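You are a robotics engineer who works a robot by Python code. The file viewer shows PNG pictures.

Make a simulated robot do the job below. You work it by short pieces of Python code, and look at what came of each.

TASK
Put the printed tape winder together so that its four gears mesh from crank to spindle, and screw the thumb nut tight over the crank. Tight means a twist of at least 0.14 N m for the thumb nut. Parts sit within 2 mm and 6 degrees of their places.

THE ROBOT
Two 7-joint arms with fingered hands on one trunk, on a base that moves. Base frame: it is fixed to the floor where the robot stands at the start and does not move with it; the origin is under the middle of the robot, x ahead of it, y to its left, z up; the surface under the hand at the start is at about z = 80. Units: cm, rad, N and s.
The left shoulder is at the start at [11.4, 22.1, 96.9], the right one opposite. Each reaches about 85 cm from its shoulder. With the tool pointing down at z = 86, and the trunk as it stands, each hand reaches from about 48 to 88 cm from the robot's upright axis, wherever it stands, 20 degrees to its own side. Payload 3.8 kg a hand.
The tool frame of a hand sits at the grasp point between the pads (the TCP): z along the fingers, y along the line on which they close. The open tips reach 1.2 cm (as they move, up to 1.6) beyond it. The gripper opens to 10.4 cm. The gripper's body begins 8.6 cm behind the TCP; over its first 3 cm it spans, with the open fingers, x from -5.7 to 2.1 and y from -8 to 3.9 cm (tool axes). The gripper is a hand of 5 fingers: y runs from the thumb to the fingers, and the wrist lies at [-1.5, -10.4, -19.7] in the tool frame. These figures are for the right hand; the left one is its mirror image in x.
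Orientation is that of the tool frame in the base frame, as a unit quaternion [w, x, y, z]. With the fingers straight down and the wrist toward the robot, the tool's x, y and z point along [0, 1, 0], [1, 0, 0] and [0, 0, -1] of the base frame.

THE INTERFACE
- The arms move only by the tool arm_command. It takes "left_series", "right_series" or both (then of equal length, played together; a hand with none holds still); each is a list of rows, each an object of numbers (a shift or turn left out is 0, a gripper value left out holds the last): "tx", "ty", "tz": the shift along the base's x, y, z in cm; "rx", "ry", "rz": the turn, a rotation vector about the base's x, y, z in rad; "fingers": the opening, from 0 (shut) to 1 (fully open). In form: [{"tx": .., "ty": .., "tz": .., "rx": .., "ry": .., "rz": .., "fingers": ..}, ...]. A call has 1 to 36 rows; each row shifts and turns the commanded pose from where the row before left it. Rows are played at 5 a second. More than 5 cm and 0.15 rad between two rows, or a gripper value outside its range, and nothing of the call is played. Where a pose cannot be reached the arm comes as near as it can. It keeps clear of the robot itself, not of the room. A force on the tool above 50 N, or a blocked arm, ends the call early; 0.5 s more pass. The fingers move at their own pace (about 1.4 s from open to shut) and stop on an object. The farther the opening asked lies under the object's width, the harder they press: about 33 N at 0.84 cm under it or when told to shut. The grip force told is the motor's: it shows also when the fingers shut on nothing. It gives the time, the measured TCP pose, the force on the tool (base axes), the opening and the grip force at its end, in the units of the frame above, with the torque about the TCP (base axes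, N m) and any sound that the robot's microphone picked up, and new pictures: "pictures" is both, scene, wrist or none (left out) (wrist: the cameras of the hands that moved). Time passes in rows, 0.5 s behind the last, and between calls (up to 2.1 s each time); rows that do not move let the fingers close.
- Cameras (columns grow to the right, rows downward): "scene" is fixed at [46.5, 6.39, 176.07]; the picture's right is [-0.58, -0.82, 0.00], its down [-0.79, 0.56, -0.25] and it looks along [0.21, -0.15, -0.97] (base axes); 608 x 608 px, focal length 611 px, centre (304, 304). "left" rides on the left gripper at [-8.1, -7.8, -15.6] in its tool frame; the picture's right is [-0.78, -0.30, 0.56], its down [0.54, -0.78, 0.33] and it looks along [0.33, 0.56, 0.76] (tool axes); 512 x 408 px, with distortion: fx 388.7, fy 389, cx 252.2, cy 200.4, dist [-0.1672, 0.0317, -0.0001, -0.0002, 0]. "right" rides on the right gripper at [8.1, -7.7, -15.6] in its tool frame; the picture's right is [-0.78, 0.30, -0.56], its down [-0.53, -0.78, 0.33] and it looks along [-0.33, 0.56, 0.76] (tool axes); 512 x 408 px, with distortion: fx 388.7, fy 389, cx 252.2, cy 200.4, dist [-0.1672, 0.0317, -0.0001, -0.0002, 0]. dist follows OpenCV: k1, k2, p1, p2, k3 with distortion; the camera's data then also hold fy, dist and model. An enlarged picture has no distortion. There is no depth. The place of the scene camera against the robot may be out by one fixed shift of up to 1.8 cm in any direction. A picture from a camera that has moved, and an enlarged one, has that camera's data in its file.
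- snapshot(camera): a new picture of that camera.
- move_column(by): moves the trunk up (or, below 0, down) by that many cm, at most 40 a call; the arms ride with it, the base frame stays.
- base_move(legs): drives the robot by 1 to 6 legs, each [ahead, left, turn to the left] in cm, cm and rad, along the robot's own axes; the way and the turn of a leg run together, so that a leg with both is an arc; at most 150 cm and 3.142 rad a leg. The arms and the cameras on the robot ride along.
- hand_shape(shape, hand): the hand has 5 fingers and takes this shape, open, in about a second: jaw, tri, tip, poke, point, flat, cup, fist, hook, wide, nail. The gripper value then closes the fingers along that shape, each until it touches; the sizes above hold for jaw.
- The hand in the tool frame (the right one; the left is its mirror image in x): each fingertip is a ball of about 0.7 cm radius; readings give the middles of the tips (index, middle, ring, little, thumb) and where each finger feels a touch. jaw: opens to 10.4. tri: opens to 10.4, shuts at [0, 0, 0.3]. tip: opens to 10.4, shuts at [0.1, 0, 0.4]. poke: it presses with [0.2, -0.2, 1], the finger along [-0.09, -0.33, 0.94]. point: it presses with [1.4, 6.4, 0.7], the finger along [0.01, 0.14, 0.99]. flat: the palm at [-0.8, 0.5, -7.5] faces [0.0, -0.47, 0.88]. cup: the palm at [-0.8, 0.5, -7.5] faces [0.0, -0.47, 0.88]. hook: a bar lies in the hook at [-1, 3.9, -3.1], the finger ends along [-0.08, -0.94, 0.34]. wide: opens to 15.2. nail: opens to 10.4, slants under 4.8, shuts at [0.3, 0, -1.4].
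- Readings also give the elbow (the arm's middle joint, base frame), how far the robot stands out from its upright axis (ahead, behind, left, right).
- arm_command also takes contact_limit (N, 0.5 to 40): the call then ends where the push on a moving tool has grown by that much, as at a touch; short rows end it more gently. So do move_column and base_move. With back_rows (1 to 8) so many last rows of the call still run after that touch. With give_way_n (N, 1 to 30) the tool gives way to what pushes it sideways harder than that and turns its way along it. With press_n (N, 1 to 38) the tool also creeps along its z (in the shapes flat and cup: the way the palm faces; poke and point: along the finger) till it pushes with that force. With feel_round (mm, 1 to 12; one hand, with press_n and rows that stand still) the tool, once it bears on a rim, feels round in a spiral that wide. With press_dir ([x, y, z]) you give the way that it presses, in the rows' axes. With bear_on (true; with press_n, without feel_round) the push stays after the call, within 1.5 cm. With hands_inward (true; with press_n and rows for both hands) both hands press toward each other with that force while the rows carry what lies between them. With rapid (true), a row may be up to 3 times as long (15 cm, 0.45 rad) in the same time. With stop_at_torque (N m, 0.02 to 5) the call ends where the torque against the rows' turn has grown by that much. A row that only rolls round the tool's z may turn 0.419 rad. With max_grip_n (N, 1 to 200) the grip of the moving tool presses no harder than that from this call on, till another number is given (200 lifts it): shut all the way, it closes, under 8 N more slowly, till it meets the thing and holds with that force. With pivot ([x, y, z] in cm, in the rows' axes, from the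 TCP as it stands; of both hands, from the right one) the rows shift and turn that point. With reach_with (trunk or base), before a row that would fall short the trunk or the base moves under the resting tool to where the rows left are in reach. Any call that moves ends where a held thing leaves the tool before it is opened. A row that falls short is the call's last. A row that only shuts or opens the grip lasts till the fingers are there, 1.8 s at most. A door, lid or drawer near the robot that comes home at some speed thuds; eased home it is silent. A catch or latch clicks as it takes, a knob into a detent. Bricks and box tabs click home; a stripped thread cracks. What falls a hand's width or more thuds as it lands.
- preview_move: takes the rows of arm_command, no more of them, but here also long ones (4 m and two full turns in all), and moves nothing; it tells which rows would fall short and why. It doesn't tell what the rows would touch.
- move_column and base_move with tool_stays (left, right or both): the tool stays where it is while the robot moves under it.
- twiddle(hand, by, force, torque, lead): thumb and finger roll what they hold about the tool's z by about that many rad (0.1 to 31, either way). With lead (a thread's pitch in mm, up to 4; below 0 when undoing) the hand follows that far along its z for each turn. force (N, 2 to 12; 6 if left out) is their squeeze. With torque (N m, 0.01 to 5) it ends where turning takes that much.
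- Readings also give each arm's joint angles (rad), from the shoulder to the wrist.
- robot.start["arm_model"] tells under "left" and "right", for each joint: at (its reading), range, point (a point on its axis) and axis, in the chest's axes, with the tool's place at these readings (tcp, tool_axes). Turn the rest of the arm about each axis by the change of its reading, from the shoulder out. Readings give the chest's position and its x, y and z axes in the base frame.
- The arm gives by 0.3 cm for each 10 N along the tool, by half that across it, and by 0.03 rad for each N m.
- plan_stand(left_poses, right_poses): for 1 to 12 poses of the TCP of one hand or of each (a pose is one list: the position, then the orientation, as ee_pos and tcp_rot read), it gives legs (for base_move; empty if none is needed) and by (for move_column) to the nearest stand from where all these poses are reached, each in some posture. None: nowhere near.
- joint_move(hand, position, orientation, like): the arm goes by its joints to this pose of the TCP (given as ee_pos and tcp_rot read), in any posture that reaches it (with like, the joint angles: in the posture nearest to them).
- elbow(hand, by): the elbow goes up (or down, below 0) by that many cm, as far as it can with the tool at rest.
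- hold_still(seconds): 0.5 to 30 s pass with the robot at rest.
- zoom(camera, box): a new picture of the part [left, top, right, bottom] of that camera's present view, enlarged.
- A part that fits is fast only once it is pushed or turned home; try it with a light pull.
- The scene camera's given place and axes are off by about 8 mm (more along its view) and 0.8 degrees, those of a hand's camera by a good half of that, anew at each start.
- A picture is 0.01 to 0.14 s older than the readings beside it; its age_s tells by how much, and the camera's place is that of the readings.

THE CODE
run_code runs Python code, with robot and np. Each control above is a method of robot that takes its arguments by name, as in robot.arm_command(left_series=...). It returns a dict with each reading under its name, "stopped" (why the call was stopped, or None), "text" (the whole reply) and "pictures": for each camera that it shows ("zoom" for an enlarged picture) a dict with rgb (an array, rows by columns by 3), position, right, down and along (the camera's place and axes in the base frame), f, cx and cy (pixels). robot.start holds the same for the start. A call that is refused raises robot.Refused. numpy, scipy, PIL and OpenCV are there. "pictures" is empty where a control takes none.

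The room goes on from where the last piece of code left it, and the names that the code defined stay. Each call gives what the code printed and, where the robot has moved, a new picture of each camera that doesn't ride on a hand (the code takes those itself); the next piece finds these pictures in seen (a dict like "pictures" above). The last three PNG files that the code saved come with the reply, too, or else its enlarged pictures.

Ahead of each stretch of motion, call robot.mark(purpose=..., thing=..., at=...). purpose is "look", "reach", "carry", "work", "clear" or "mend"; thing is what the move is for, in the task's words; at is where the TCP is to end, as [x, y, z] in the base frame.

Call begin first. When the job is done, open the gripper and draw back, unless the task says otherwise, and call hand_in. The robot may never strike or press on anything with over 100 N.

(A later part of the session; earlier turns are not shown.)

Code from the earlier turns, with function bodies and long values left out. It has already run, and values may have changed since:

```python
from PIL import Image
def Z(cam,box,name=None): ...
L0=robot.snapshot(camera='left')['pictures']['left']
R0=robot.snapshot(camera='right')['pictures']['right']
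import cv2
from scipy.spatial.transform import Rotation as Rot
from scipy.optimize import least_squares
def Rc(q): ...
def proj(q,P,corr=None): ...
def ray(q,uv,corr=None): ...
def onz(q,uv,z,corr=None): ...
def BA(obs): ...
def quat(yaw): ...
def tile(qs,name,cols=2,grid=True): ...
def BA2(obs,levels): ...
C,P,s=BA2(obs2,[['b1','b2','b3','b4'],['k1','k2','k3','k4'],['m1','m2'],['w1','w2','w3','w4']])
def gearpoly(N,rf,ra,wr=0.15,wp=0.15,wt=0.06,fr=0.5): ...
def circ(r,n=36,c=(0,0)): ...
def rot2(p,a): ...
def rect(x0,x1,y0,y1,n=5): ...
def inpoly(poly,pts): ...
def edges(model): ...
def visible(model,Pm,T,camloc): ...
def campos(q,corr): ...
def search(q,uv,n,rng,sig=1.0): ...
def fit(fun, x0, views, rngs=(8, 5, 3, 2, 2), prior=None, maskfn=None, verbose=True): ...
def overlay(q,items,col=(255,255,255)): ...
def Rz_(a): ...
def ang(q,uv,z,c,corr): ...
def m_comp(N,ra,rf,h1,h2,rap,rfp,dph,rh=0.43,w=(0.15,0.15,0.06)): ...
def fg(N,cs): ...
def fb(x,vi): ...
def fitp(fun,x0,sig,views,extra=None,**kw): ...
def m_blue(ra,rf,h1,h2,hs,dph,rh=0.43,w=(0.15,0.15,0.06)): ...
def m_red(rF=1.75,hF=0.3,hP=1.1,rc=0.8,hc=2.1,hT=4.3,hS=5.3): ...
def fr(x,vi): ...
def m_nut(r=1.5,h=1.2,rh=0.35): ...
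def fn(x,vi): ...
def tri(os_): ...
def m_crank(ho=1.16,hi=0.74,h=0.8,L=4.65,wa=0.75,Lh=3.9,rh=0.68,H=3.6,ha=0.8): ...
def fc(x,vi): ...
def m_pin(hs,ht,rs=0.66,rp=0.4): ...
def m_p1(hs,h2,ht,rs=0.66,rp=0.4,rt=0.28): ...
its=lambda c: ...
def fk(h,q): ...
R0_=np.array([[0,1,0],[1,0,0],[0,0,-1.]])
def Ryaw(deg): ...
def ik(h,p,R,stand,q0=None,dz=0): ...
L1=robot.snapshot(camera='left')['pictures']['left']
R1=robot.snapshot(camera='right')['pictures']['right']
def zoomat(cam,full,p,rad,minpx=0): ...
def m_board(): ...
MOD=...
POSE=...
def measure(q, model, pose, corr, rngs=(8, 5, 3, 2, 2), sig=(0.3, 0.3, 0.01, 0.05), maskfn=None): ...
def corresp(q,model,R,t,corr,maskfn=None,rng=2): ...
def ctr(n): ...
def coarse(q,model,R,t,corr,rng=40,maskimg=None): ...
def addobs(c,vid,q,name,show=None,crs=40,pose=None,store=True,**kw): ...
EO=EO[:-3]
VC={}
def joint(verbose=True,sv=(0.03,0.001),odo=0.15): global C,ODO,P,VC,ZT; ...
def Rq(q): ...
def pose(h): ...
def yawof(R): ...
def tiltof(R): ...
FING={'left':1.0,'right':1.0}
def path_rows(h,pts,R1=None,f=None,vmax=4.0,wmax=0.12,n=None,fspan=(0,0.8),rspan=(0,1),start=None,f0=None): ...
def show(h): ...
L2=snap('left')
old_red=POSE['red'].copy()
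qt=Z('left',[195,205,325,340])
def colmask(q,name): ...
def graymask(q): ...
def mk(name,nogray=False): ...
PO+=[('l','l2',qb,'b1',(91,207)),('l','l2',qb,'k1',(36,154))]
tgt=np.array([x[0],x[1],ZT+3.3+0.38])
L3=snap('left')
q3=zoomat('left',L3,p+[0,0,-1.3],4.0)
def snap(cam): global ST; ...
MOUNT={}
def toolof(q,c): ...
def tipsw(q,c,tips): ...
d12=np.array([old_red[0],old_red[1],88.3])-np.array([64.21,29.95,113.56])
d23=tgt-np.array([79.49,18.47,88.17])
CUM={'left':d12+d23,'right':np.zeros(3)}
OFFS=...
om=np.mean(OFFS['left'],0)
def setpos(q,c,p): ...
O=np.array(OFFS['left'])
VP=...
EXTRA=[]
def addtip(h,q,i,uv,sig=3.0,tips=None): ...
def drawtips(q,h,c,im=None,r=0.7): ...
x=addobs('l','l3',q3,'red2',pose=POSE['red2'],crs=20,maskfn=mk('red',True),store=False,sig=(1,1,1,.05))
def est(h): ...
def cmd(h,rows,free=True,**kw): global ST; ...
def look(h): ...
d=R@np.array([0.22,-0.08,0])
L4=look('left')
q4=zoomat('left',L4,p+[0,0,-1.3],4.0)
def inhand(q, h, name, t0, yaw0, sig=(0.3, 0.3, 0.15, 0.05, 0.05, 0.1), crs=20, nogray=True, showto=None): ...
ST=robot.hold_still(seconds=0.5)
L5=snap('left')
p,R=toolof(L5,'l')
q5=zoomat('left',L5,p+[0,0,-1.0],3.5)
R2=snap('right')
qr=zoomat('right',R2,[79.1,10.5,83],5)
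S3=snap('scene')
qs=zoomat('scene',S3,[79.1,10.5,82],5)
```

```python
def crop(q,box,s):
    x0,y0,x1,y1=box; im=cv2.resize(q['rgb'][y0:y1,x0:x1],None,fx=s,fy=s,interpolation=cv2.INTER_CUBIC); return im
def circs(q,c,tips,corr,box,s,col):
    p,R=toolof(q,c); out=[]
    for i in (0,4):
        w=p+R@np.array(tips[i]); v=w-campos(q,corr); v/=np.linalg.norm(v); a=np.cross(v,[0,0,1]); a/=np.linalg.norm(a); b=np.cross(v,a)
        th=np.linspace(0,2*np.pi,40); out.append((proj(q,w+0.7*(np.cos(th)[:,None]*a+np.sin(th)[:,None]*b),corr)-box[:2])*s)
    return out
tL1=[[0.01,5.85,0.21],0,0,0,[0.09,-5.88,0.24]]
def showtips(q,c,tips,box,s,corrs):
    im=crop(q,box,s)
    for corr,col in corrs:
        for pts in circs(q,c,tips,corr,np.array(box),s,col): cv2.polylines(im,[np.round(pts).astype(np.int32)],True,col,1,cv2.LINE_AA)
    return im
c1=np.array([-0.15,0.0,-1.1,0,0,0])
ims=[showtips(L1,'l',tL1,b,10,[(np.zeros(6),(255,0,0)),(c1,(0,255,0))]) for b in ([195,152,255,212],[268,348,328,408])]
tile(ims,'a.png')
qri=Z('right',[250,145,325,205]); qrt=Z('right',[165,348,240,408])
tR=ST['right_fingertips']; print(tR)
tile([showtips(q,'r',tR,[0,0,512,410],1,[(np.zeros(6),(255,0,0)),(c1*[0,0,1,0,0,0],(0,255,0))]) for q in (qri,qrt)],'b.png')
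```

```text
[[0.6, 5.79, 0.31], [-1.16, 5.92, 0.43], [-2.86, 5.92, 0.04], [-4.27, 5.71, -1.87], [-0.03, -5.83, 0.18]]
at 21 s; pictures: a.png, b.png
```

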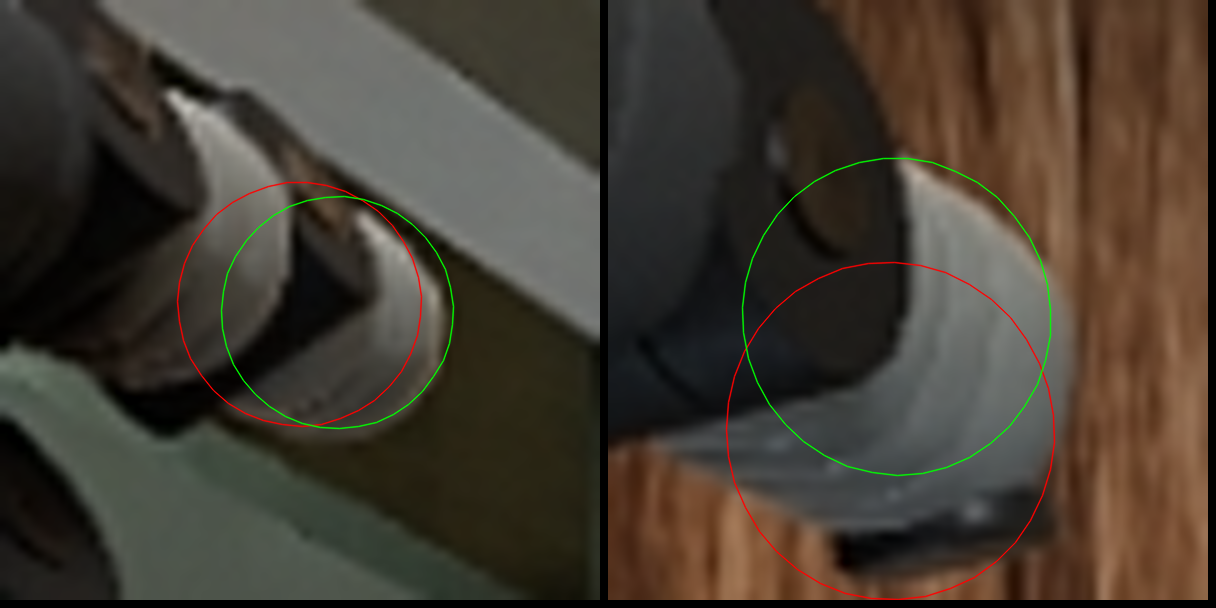

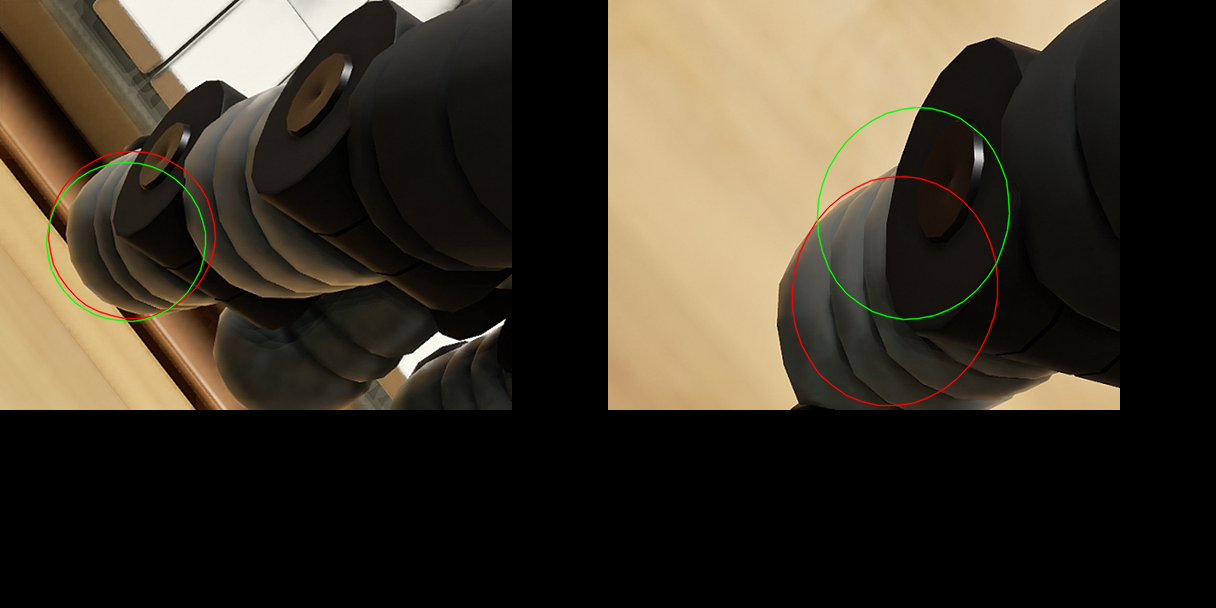

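```python
addtip('left',L1,0,(227.8,184.2),0.9,tL1); addtip('left',L1,4,(297.7,384.0),1.2,tL1)
addtip('right',qri,0,(148,232),6); addtip('right',qrt,4,(274,298),8)
# the spindle in the pinch: stands on the mat, axis felt at (-0.6,-0.03) in the tool frame
setpos(q5,'l',est('left')); MOD['red3']=MOD['red']
POSE['red3']=np.array([79.5,10.4,ZT,np.radians(-133.5-7.8)])
sh=[]; POSE['red3']=addobs('l','l5',q5,'red3',sh,crs=24,maskfn=mk('red',True))
p5,R5=toolof(q5,'l')
TOUCH=[('l5','red3',p5,R5,np.array([-0.6,-0.03]),np.array([0.12,0.08]))]
def joint(verbose=True,sv=(0.08,0.0015),odo=0.15):
    global C,P,VC,ZT,ODO,SC
    pn=sorted(set(o[3] for o in PO)); on=sorted(set(o[3] for o in EO)); vids=sorted(set([o[1] for o in PO]+[o[1] for o in EO])-{'s'})
    qv={o[1]:o[2] for o in EO}
    def un(x):
        Cc={'s':x[:6],'l':x[6:12],'r':x[12:18]}; k=18; zt=x[k]; od=x[k+1:k+5]; k+=5
        Pp=dict(zip(pn,x[k:k+3*len(pn)].reshape(-1,3))); k+=3*len(pn)
        Po={n:np.array([a[0],a[1],zt,a[2]]) for n,a in zip(on,x[k:k+3*len(on)].reshape(-1,3))}; k+=3*len(on)
        V=dict(zip(vids,x[k:].reshape(-1,6))); V['s']=np.zeros(6)
        return Cc,zt,od,Pp,Po,V
    def res(x):
        Cc,zt,od,Pp,Po,V=un(x); r=[]
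        def wo(p,vid): return (p-[10,7,0])@Rz_(od[2]).T+[10+od[0],7+od[1],0] if vid in('l0','r0') else p
        for c,vid,q,n,uv in PO: r.append(proj(q,wo(Pp[n],vid),Cc[c]+V[vid])[0]-uv)
        for c,vid,q,n,(Pm,nn,tg) in EO:
            e=np.sum((proj(q,wo((1+od[3])*Pm@Rz_(Po[n][3]).T+Po[n][:3],vid),Cc[c]+V[vid])-tg)*nn,1); r.append(e/np.sqrt(len(e)/10))
        for g in [['b1','b2','b3','b4'],['k1','k2','k3','k4'],['w1','w2','w3','w4']]:
            z=np.array([Pp[n][2] for n in g]); r.append((z-z.mean())/0.01)
        r+=[Cc['s'][:3]/1.2,Cc['s'][3:]/0.01,od/[odo,odo,odo*0.015,0.01]]
        for c in 'lr': r+=[Cc[c][:3]/[0.28,0.28,0.55],Cc[c][3:]/0.005]
        for v in vids: r+=[V[v][:3]/sv[0],V[v][3:]/sv[1]]
        for f in EXTRA: r.append(np.atleast_1d(f(Cc,zt,Pp,Po)))
        for vid,n,p,R,xy,sg in TOUCH:
            pp=p+Rc(qv[vid])@V[vid][:3]; r.append(((R.T@(np.r_[Po[n][:2],pp[2]]-pp))[:2]-xy)/sg)
        return np.concatenate(r)
    x0=np.r_[C['s'],C['l'],C['r'],POSE['green'][2],0,0,0,0,np.ravel([P[n] for n in pn]),np.ravel([POSE[n][[0,1,3]] for n in on]),np.zeros(6*len(vids))]
    s=least_squares(res,x0,x_scale='jac'); Cc,zt,od,Pp,Po,V=un(s.x)
    C.update(Cc); P.update(Pp); POSE.update(Po); VC=V; ZT=zt; ODO=od
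    if verbose:
        sd=np.sqrt(np.diag(np.linalg.inv(s.jac.T@s.jac)))
        print('cost',s.cost,'zt',zt,sd[18],'odo,scale',od*[1,1,1000,100]); print('last res',np.round(s.fun[-(2*len(EXTRA)+2*len(TOUCH)):],1))
        for i,c in enumerate('slr'): print(c,C[c][:3],C[c][3:]*1000,'sd',sd[6*i:6*i+3],sd[6*i+3:6*i+6]*1000)
        for n in ['p1','p2','p3','p4','b1','m1']: print(n,P[n])
        for n in on: print(n,POSE[n])
        for v in vids: print(v,V[v][:3],V[v][3:]*1000)
joint()
tl,Rl=inhand(q5,'left','red',[-0.4,0.2,3.1],np.radians(-133.6),sig=(1,1,1,.1,.1,.1),showto='a.png')
```

```text
l l5 red3 125 [79.593 10.462 80.074 -2.449] d [0.093 0.062 0.002 0.018]
cost 67.0158755743156 zt 81.024705641125 0.1142567274269675 odo,scale [-0.028 -0.065  1.127 -1.507]
last res [ 0.7  1.3 -0.3 -1.  -0.1 -0.4 -1.  -0.6 -1.1 -0.   1.3  0.1  0.7  1.8]
s [-0.767  0.348  2.12 ] [-7.774 -8.791 -1.106] sd [0.178 0.179 0.133] [1.865 1.775 1.885]
l [-0.141 -0.112 -0.833] [-2.662  1.456 -0.961] sd [0.042 0.048 0.085] [1.778 1.659 1.756]
r [-0.028  0.025  0.199] [ 0.214 -1.753 -6.356] sd [0.052 0.063 0.087] [2.089 1.843 1.723]
p1 [68.324 13.523 87.444]
p2 [66.995  9.954 85.629]
p3 [65.585  6.162 84.691]
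p4 [64.3    2.846 84.305]
b1 [74.044 15.817 82.223]
m1 [ 81.193 -31.89   80.811]
blue [ 74.753 -24.779  81.025  -0.685]
crank [ 82.581 -17.05   81.025  -2.283]
green [79.351 -8.348 81.025 -0.57 ]
nut [72.776 28.22  81.025 -0.419]
orange [84.902 23.537 81.025 -0.479]
red [78.817 18.326 81.025 -2.342]
red2 [78.675 10.266 81.025 -2.36 ]
red3 [79.093 10.096 81.025 -2.45 ]
l0 [-0.011  0.028  0.033] [-0.327 -0.672  0.676]
l1 [-0.001  0.025  0.007] [-0.302 -0.452 -1.144]
l2 [-0.002  0.017  0.022] [0.199 0.366 0.305]
l3 [ 0.022 -0.086 -0.043] [ 0.552  0.375 -0.115]
l5 [-0.008 -0.005 -0.011] [-0.982  0.968 -0.082]
r0 [ 0.032 -0.008 -0.014] [-0.239  0.681  0.521]
r1 [-0.039  0.01  -0.004] [ 0.207 -0.549 -0.596]
n [138] rms 0.43
red in tool [-0.436  0.251  2.9  ] axis in tool [ 0.001 -0.033 -1.   ] rel yaw -133.31 world [79.232 10.161 80.887] axis [-0.03   0.003  1.   ]
at 21 s; pictures: a.png
```

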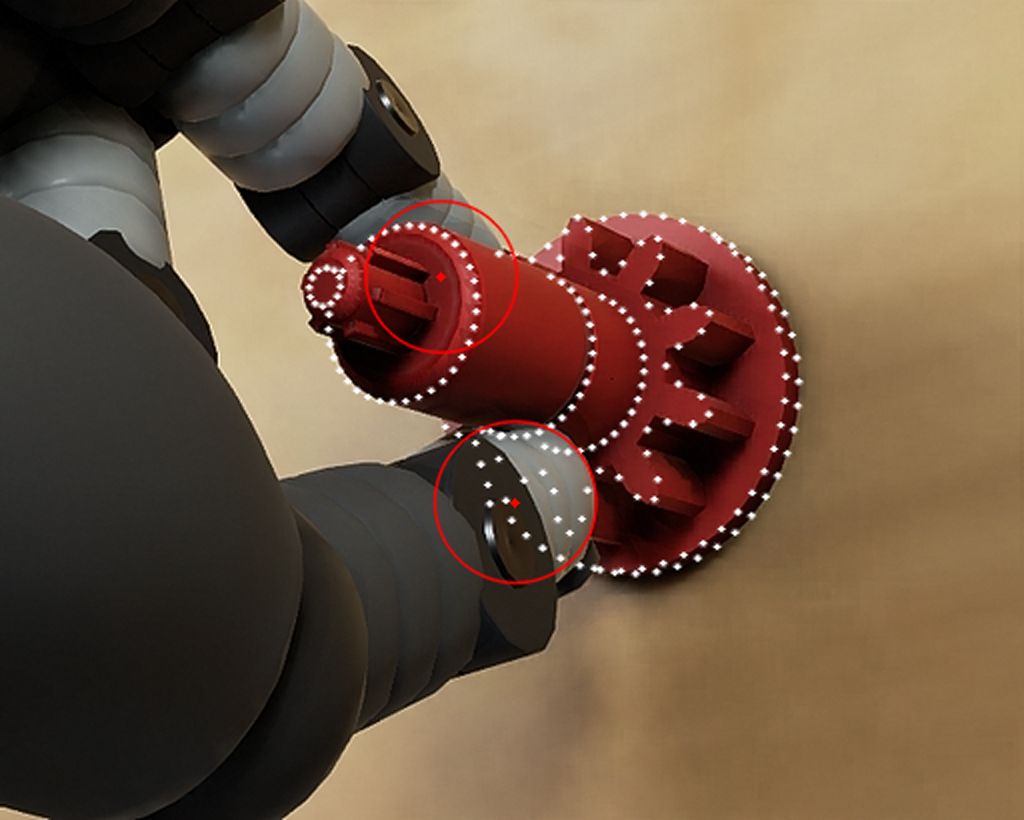

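```python
k=1+ODO[3]; print(k)
for n in list(MOD): MOD[n]=[(p*k,a*k,b*k,kd) for p,a,b,kd in MOD[n]]
EO=[(c,v,q,n,(Pm*k,nn,tg)) for c,v,q,n,(Pm,nn,tg) in EO]
tl,Rl=inhand(q5,'left','red',[-0.5,0.15,2.75],np.radians(-133.3),sig=(1,1,.08,.02,.02,.1))
p,R=pose('left'); d=R@np.array([tl[0]+0.05,tl[1]-0.04,0]); d[2]=0.7; print(d)
robot.mark(purpose='mend',thing='red spindle gear',at=list(est('left')+d))
cmd('left',[dict(fingers=0.25),dict(fingers=0.25),dict(tx=d[0]/2,ty=d[1]/2,tz=d[2]/2),dict(tx=d[0]/2,ty=d[1]/2,tz=d[2]/2)],max_grip_n=14)
L6=look('left'); p,R=toolof(L6,'l'); q6=zoomat('left',L6,p+[0,0,-1.3],4.0)
tl,Rl=inhand(q6,'left','red',[0,0,3.45],np.radians(-133.3),sig=(1,1,.08,.02,.02,.1),showto='a.png')
```

```text
0.9849322496248947
n [141] rms 0.47
red in tool [-0.543  0.14   2.652] axis in tool [ 0.003 -0.031 -1.   ] rel yaw -133.18 world [79.108 10.07  81.136] axis [-0.028  0.005  1.   ]
[ 0.031 -0.502  0.7  ]
left pos [79.12 10.1  84.47] yaw -7.87 tilt [0.098 0.237] F [-0.5, -0.7, 0.1] T [0.02, 0.01, -0.04] w 2.68 grip 0.1 tips [0.05, 2.05, 0.42] [-0.05, -2.05, 0.26] stopped None
    left joints allow a turn about the tool's z of: [1.571, -1.396]
   est [79.085 10.118 84.486]
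   cam-derived [79.324 10.044 84.598] est [79.109 10.111 84.497]
n [163] rms 0.43
red in tool [-0.163 -0.064  3.366] axis in tool [ 0.008 -0.001 -1.   ] rel yaw -134.39 world [79.231  9.9   81.232] axis [0.002 0.005 1.   ]
at 23 s; pictures: scene, a.png
```

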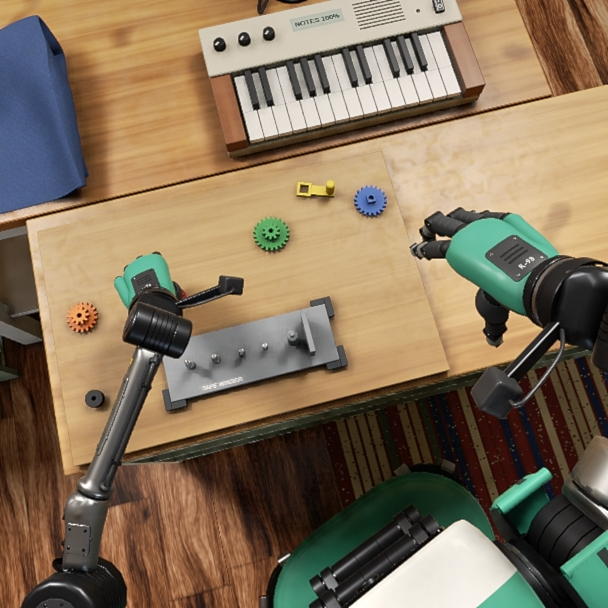

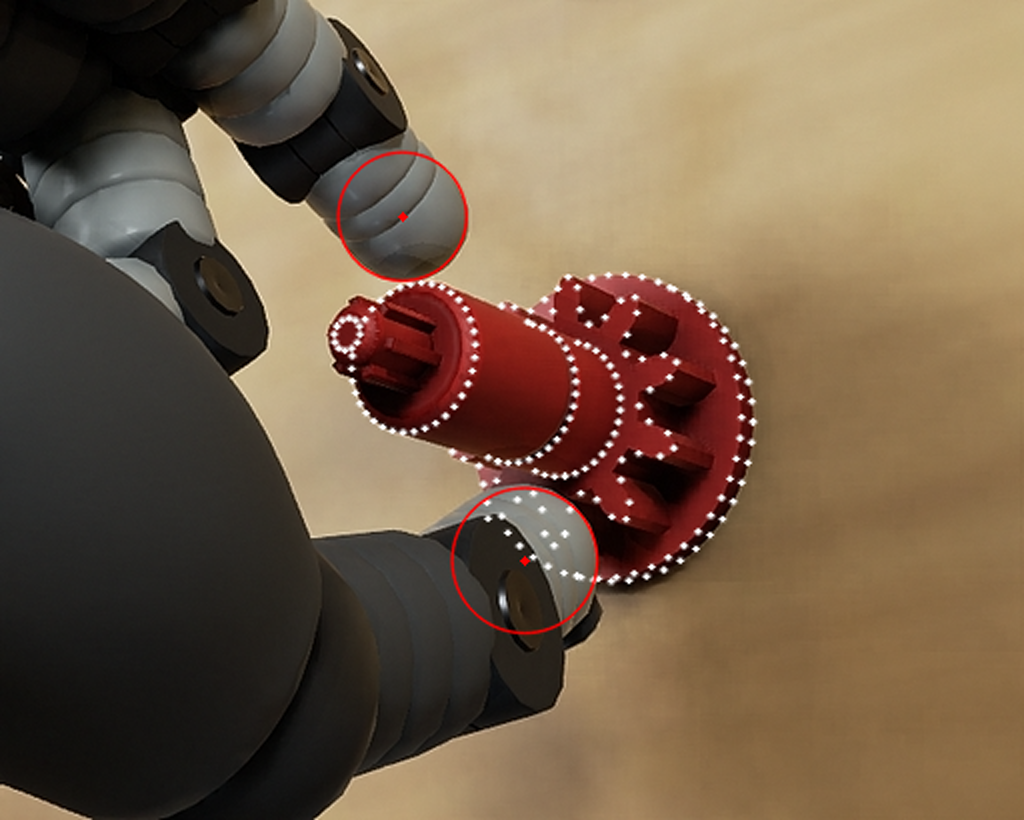

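```python
p,R=pose('left'); d=R@np.array([-0.09,0,0])
robot.mark(purpose='reach',thing='red spindle gear',at=list(est('left')+d))
cmd('left',[dict(tx=float(d[0]),ty=float(d[1]),fingers=0.2),dict(fingers=0.0)],max_grip_n=12)
L7=look('left'); p,R=toolof(L7,'l'); q7=zoomat('left',L7,p+[0,0,-1.3],4.0)
tl,Rl=inhand(q7,'left','red',[0,0,3.45],np.radians(-134),sig=(1,1,.08,.02,.02,.1),showto='a.png')
```

```text
left pos [79.08 10.09 84.49] yaw -7.87 tilt [0.173 0.151] F [0.4, -0.5, 0.5] T [-0.02, 0.0, -0.03] w 1.57 grip 12.4 tips [-0.02, 1.21, 0.26] [-0.01, -1.27, 0.24] stopped None
    left_touch: [[-0.19, 0.79, 0.28], -, -, -, [0.01, -0.66, 0.23]]
    left joints allow a turn about the tool's z of: [1.571, -1.396]
   est [79.095 10.028 84.497]
   cam-derived [79.13   9.877 84.589] est [79.098 10.015 84.504]
n [135] rms 0.44
red in tool [-0.042  0.065  3.37 ] axis in tool [ 0.007  0.011 -1.   ] rel yaw -138.89 world [79.179  9.828 81.218] axis [0.014 0.006 1.   ]
at 25 s; pictures: scene, a.png
```

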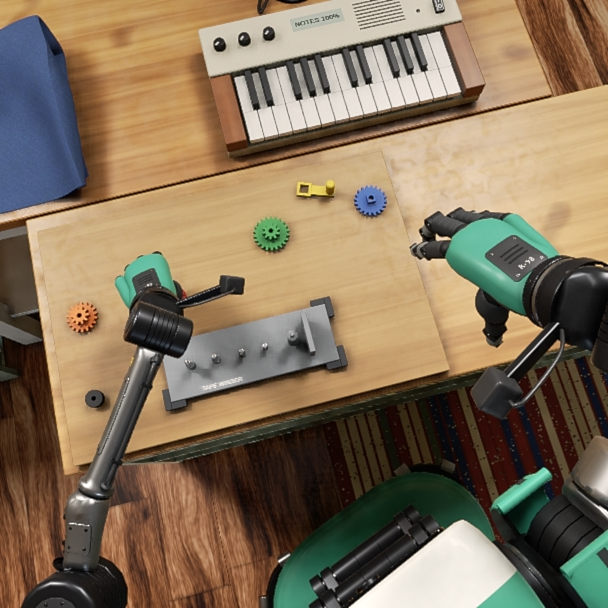

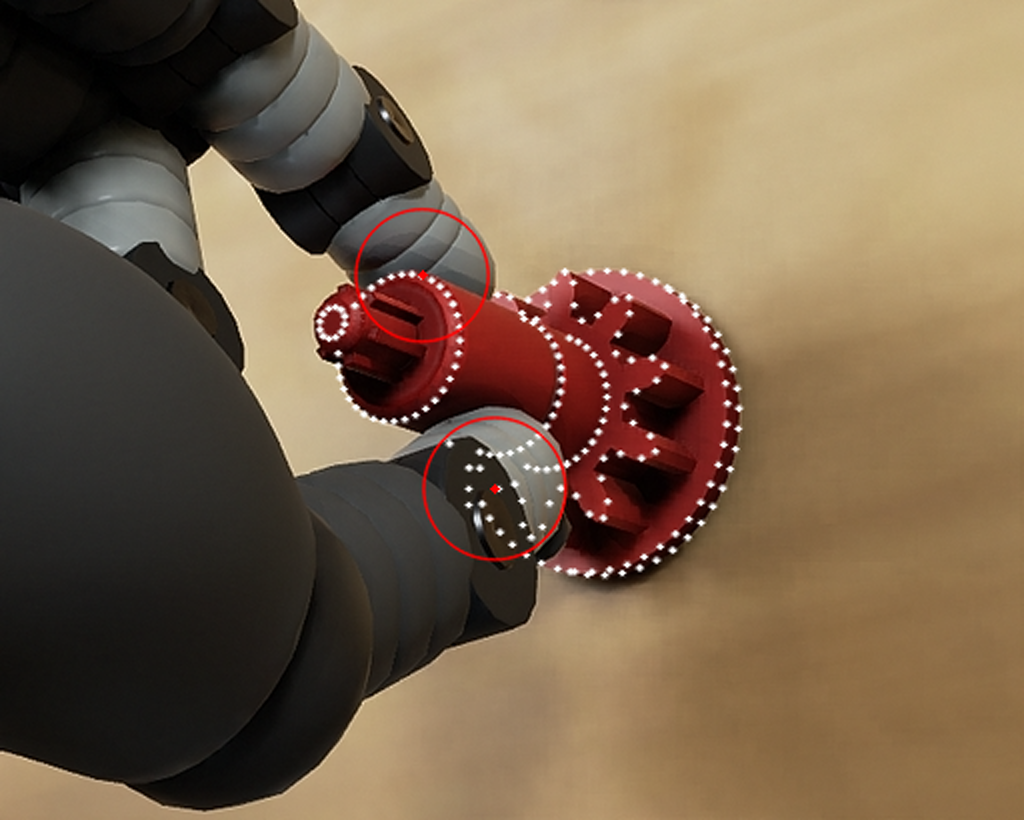

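```python
def here(h): return est(h),pose(h)[1]
e=est('left'); tg=np.r_[P['p4'][:2]+1.3*np.array([0.9,0.435]),84.3+2.0+3.42]
robot.mark(purpose='carry',thing='red spindle gear',at=[P['p4'][0],P['p4'][1],85.65])
rows=path_rows('left',[e+[0,0,7],np.r_[tg[:2]+[3,1.5],92.5],tg],Ryaw(-15),vmax=2.8,start=here('left')); print(len(rows))
cmd('left',rows)
L8=look('left'); p,R=toolof(L8,'l'); q8=zoomat('left',L8,p+[0,0,-1.8],4.2)
Image.fromarray(L8['rgb']).save('b.png')
tl,Rl=inhand(q8,'left','red',[-0.02,0.08,3.42],np.radians(-138.9),sig=(1,1,.05,.05,.05,.1),showto='a.png',nogray=False)
print(proj(L8,[P['p4'],P['p3'],P['p2'],P['post']],C['l']))
```

```text
11
left pos [65.43  3.39 89.76] yaw -14.95 tilt [-0.049  0.252] F [0.0, 0.4, -0.1] T [0.0, 0.01, -0.01] w 1.39 grip 12.5 tips [-0.02, 1.21, 0.26] [-0.09, -1.23, 0.2] stopped None
    left_touch: [[-0.11, 0.76, 0.26], -, -, -, [-0.03, -0.75, 0.2]]
    left joints allow a turn about the tool's z of: [2.443, -2.094]
   est [65.467  3.41  89.723]
   cam-derived [65.671  3.384 89.809] est [65.482  3.408 89.729]
n [145] rms 0.42
red in tool [-0.06   0.056  3.378] axis in tool [-0.01   0.021 -1.   ] rel yaw -138.00 world [65.711  3.309 86.431] axis [ 0.017 -0.014  1.   ]
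[[322.876 296.367]
 [270.864 315.162]
 [212.744 333.959]
 [370.722 256.722]]
at 28 s; pictures: scene, b.png, a.png
```

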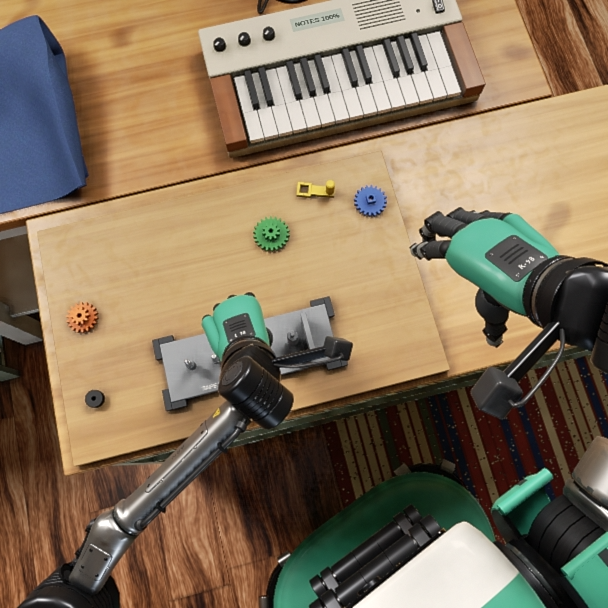

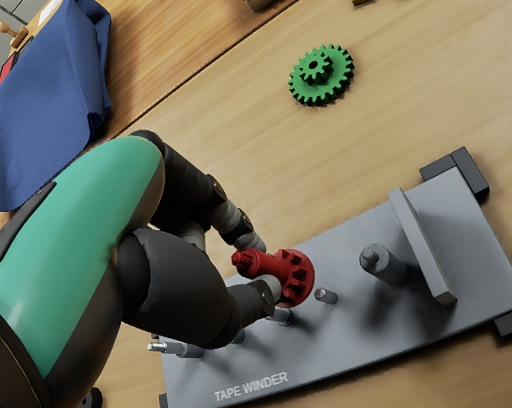

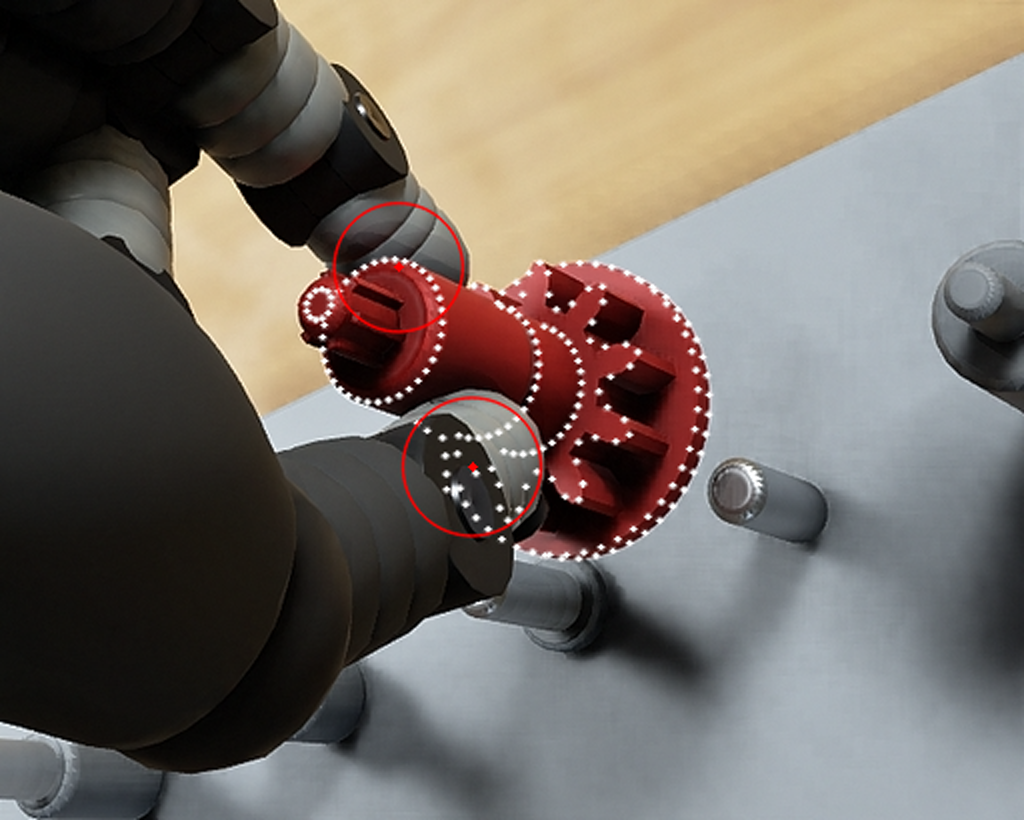

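```python
qa=Z('left',[140,325,190,365]); qb2=Z('left',[415,135,500,205]); qc=Z('left',[305,280,345,312]); qd=Z('left',[355,238,405,278])
def marks(q,names,c):
    im=q['rgb'].copy()
    for n in names:
        u=proj(q,P[n],c)[0]; cv2.drawMarker(im,(int(u[0]),int(u[1])),(255,0,0),cv2.MARKER_CROSS,10,1); print(n,u)
    return im
tile([marks(qa,['p1'],C['l']),marks(qb2,['b4','k4'],C['l']),marks(qc,['p4'],C['l']),marks(qd,['post'],C['l'])],'a.png')
```

```text
p1 [140.418 239.414]
b4 [252.695 204.222]
k4 [302.999  95.923]
p4 [227.071 206.699]
post [158.351 188.153]
at 28 s; pictures: a.png
```

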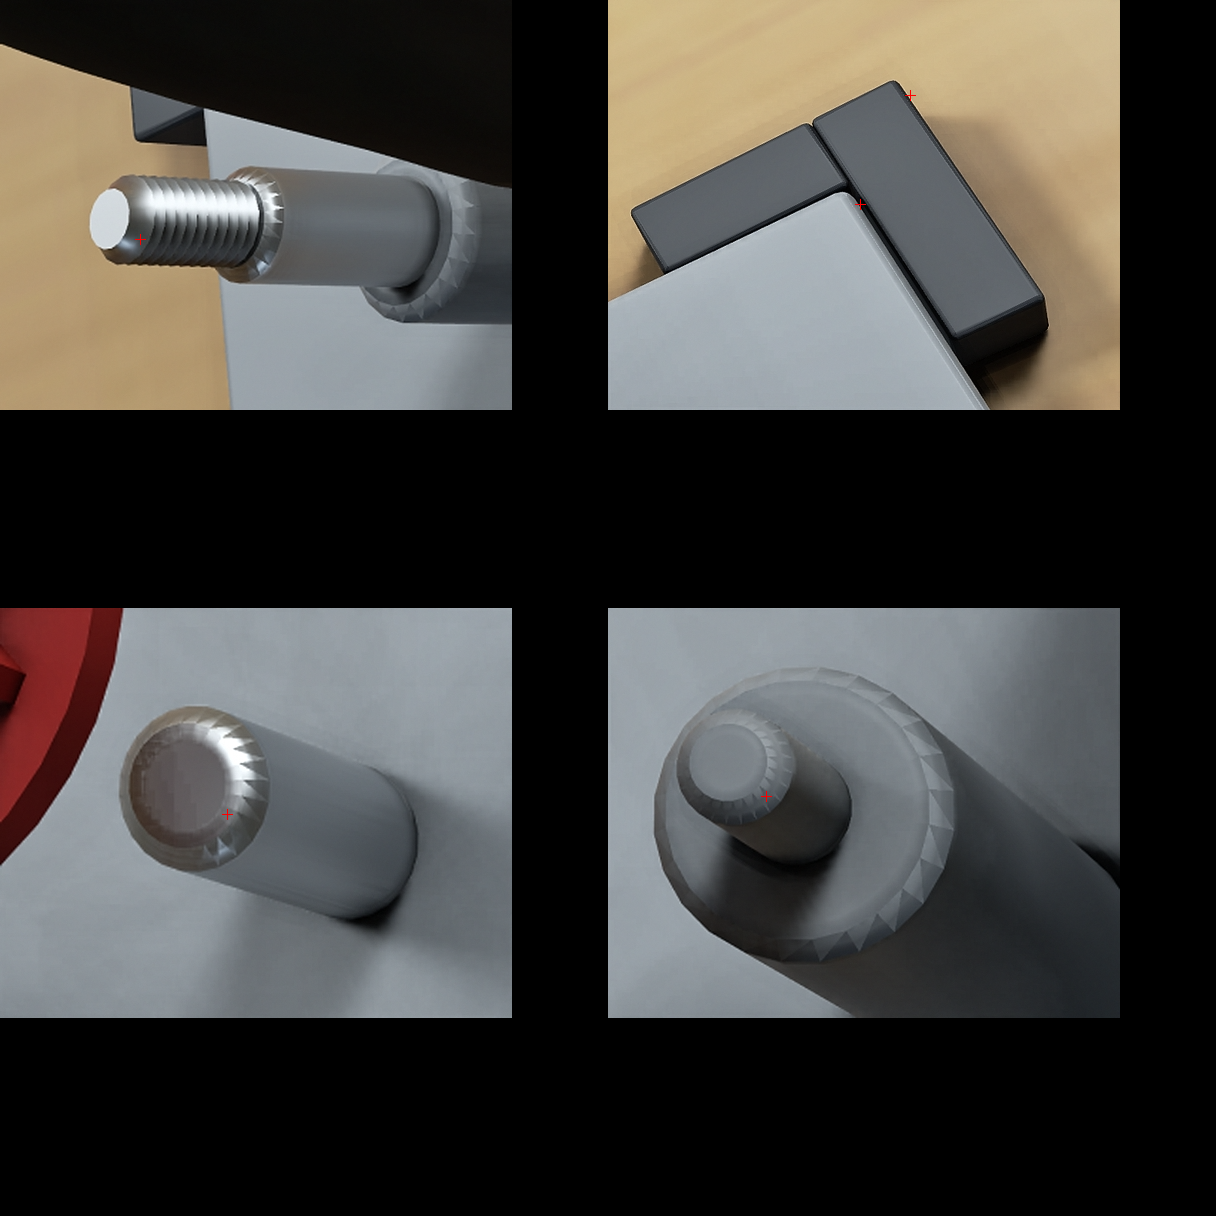

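```python
def addpt(c,vid,q,n,uv,s=3.0):
    q2={k:v for k,v in q.items() if k in('position','right','down','along')}; q2.update(f=q['f']/s,cx=q['cx']/s,cy=q['cy']/s); PO.append((c,vid,q2,n,np.array(uv)/s))
e8=est('left')
qg=zoomat('left',L8,ctr('green'),4)
for q in (qa,qb2,qc,qd,qg,q8): setpos(q,'l',e8)
addpt('l','l8',qa,'p1',(109,219)); addpt('l','l8',qb2,'b4',(238,189),2); addpt('l','l8',qb2,'k4',(287,80),2); addpt('l','l8',qc,'p4',(181,174)); addpt('l','l8',qd,'post',(119,154))
addobs('l','l8',qg,'green',crs=30)
joint()
cv=C['l']+VC['l8']
def toolv(q,c,v):
    p,R=toolof(q,c); dR=Rc(q)@Rot.from_rotvec(v[3:]).as_matrix()@Rc(q).T; return q['position']+Rc(q)@v[:3]-dR@R@MOUNT[c][0],dR@R
pv,Rv=toolv(q8,'l',VC['l8']); print('tool',pv,e8,yawof(Rv),tiltof(Rv))
tl,Rl=inhand(q8,'left','red',[-0.02,0.08,3.42],np.radians(-138),sig=(1,1,.05,.05,.05,.1),nogray=False)
w=pv+Rv@tl; print('base of red',w,'pin',P['p4'],'delta',P['p4']-w,'axis',Rv@Rl[:,2])
```

```text
l l8 green 226 [79.533 -8.346 81.033 -0.569] d [0.182 0.002 0.008 0.001]
cost 70.23586922870207 zt 81.09661763307113 0.10959568830855693 odo,scale [-0.039 -0.074  1.081 -0.162]
last res [ 0.7  1.3 -0.2 -0.9 -0.2 -0.4 -0.9 -0.5 -1.1  0.   1.3  0.   0.6  1.6]
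s [-0.829  0.333  2.171] [-8.141 -8.229 -0.746] sd [0.172 0.168 0.13 ] [1.777 1.726 1.789]
l [-0.151 -0.111 -0.817] [-2.721  2.07  -0.381] sd [0.04  0.045 0.083] [1.651 1.543 1.634]
r [-0.021  0.018  0.188] [ 0.124 -2.122 -6.011] sd [0.051 0.06  0.085] [1.997 1.803 1.692]
p1 [68.32  13.525 87.469]
p2 [66.979  9.961 85.685]
p3 [65.567  6.176 84.757]
p4 [64.283  2.867 84.374]
b1 [74.022 15.814 82.283]
m1 [ 81.132 -31.832  80.882]
blue [ 74.706 -24.729  81.097  -0.685]
crank [ 82.525 -17.014  81.097  -2.284]
green [79.305 -8.322 81.097 -0.57 ]
nut [72.755 28.196 81.097 -0.419]
orange [84.859 23.512 81.097 -0.479]
red [78.782 18.313 81.097 -2.343]
red2 [78.641 10.271 81.097 -2.361]
red3 [79.077 10.082 81.097 -2.451]
l0 [-0.013  0.023  0.027] [-0.007 -0.857  0.524]
l1 [-0.003  0.014  0.002] [-0.086 -0.516 -1.29 ]
l2 [-0.011  0.019 -0.017] [0.084 0.128 0.182]
l3 [-0.    -0.073 -0.061] [ 0.451  0.279 -0.117]
l5 [-0.024 -0.014 -0.033] [-0.876  0.862 -0.086]
l8 [0.059 0.012 0.088] [-0.383  0.767  0.522]
r0 [ 0.03  -0.014 -0.016] [-0.222  0.651  0.551]
r1 [-0.041  0.005 -0.005] [ 0.258 -0.579 -0.585]
tool [65.487  3.387 89.62 ] [65.482  3.408 89.729] -14.907803065286226 [-0.038  0.04 ]
n [141] rms 0.4
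red in tool [-0.057  0.059  3.383] axis in tool [-0.01   0.021 -1.   ] rel yaw -138.04 world [65.525  3.336 86.346] axis [ 0.017 -0.014  1.   ]
base of red [65.526  3.315 86.237] pin [64.283  2.867 84.374] delta [-1.244 -0.448 -1.863] axis [ 0.018 -0.014  0.999]
at 28 s; pictures: 100_zoom.png
```

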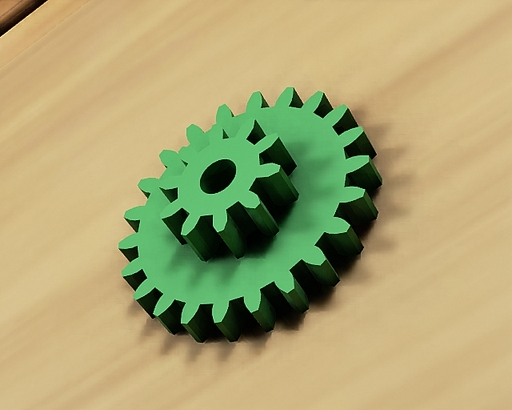

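```python
dl=P['p4']-w; e=est('left'); z_hover=e[2]; 
robot.mark(purpose='carry',thing='red spindle gear',at=list(e+dl+[0,0,-2.1]))
rows=path_rows('left',[e+[dl[0],dl[1],-0.3],e+[dl[0],dl[1],dl[2]+0.45]],n=5,start=here('left'))
rows+=[dict(tz=-0.15)]*6+[dict(tz=-0.25)]*6+[dict(tz=-0.12)]*3
print('expected touch z: rim',e[2]+dl[2],'seated',e[2]+dl[2]-2.1)
cmd('left',rows,contact_limit=3)
L9=snap('left'); p,R=toolof(L9,'l'); q9=zoomat('left',L9,p+[0,0,-1.8],4.2)
tl9,Rl9=inhand(q9,'left','red',tl,np.radians(-138),sig=(1,1,.15,.05,.05,.1),showto='a.png',nogray=False)
```

```text
expected touch z: rim 87.86637763472459 seated 85.76637763472459
left pos [64.23  2.98 85.64] yaw -14.95 tilt [-0.14   0.182] F [0.8, 0.8, 2.9] T [-0.01, -0.02, -0.01] w 1.38 grip 11.6 tips [-0.02, 1.21, 0.26] [-0.09, -1.23, 0.2] stopped None
    left_touch: [[-0.12, 0.81, 0.3], -, -, -, [-0.05, -0.76, 0.13]]
    left joints allow a turn about the tool's z of: [2.793, -2.269]
   est [64.237  2.962 85.562]
n [142] rms 0.42
red in tool [-0.097  0.095  3.325] axis in tool [-0.     0.001 -1.   ] rel yaw -137.70 world [64.337  2.765 82.382] axis [0.001 0.001 1.   ]
at 32 s; pictures: scene, a.png
```

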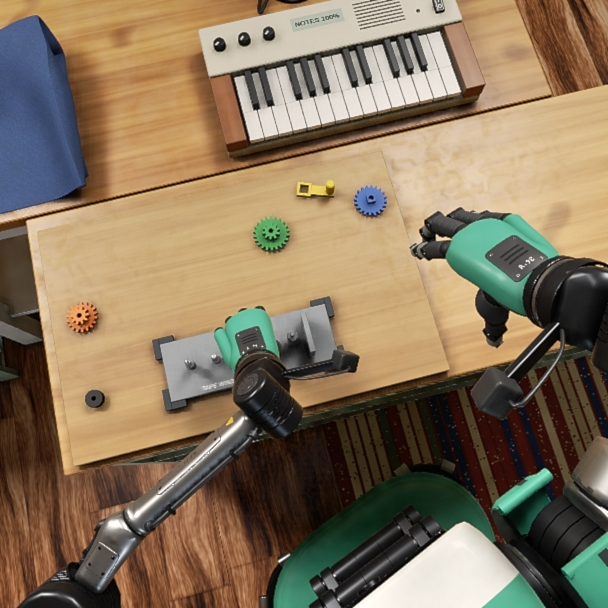

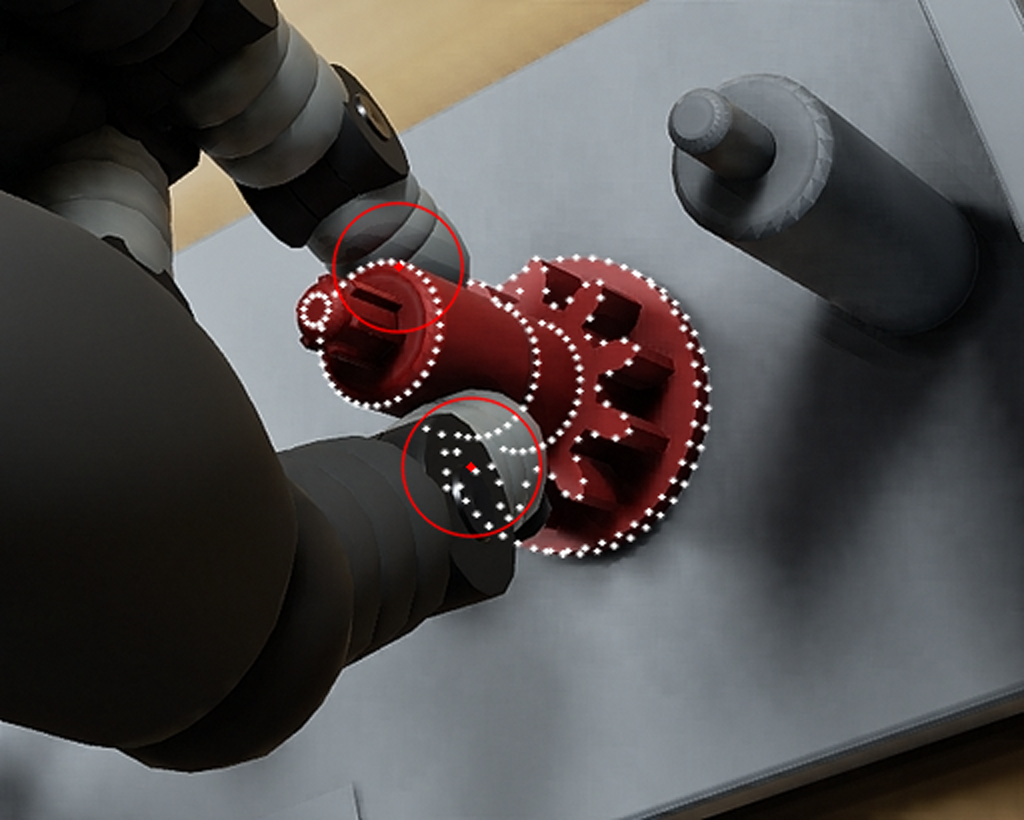

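```python
ZB=82.27
e=est('left'); xo_=POSE['orange']; yo=np.degrees(xo_[3]+1.572)-54; tg=np.array([xo_[0],xo_[1],ZT+1.8+2.2]); print(yo)
robot.mark(purpose='clear',thing='red spindle gear',at=list(e+[0,0,4]))
cmd('left',[dict(fingers=0.33),dict(fingers=0.33),dict(tz=0.6),dict(tz=1.4),dict(tz=2.0)])
robot.mark(purpose='reach',thing='orange gear',at=list(tg-[0,0,2.2]))
e=est('left')
rows=path_rows('left',[e+[1,1,3.5],tg+[-1,-1,7],tg],Ryaw(yo),f=0.38,vmax=4,start=here('left')); print(len(rows))
cmd('left',rows)
L10=look('left'); q10=zoomat('left',L10,ctr('orange'),4.0); setpos(q10,'l',est('left'))
Image.fromarray(L10['rgb']).save('b.png')
sh=[]; x=addobs('l','l10',q10,'orange',sh,crs=30,maskfn=mk('orange',True))
Image.fromarray(cv2.resize(drawtips(q10,'left',C['l'],sh[0]),None,fx=2,fy=2,interpolation=cv2.INTER_CUBIC)).save('a.png')
S4=snap('scene'); qs=zoomat('scene',S4,[64.3,2.87,84],4); MOD['redP']=MOD['red']; sh=[]
xrP=addobs('s','s',qs,'redP'[:3],sh,pose=[64.283,2.867,ZB,np.radians(-137.7-14.95)],crs=10,store=False); Image.fromarray(sh[0]).save('c.png')
```

```text
8.600177139134345
left pos [64.31  2.95 89.46] yaw -15.11 tilt [-0.048  0.252] F [-0.8, 0.5, -0.5] T [0.0, 0.01, 0.01] w 3.66 grip 0.0 tips [-0.09, 2.42, 0.45] [-0.01, -2.55, 0.24] stopped None
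    left joints allow a turn about the tool's z of: [2.618, -2.094]
   est [64.242  2.961 89.556]
12
left pos [84.84 23.52 84.96] yaw 8.60 tilt [ 0.087 -0.075] F [-0.1, 0.1, -0.2] T [0.01, 0.0, -0.01] w 3.99 grip 0.2 tips [-0.03, 2.56, 0.41] [0.02, -2.67, 0.31] stopped None
    left joints allow a turn about the tool's z of: [1.222, -1.047]
   est [84.858 23.513 85.089]
   cam-derived [85.046 23.462 85.186] est [84.869 23.51  85.094]
l l10 orange 197 [84.702 23.594 81.105 -0.48 ] d [-0.157  0.081  0.008 -0.001]
s s red 202 [64.31   2.864 82.269 -2.662] d [ 0.027 -0.003 -0.001  0.002]
at 38 s; pictures: scene, b.png, a.png, c.png
```

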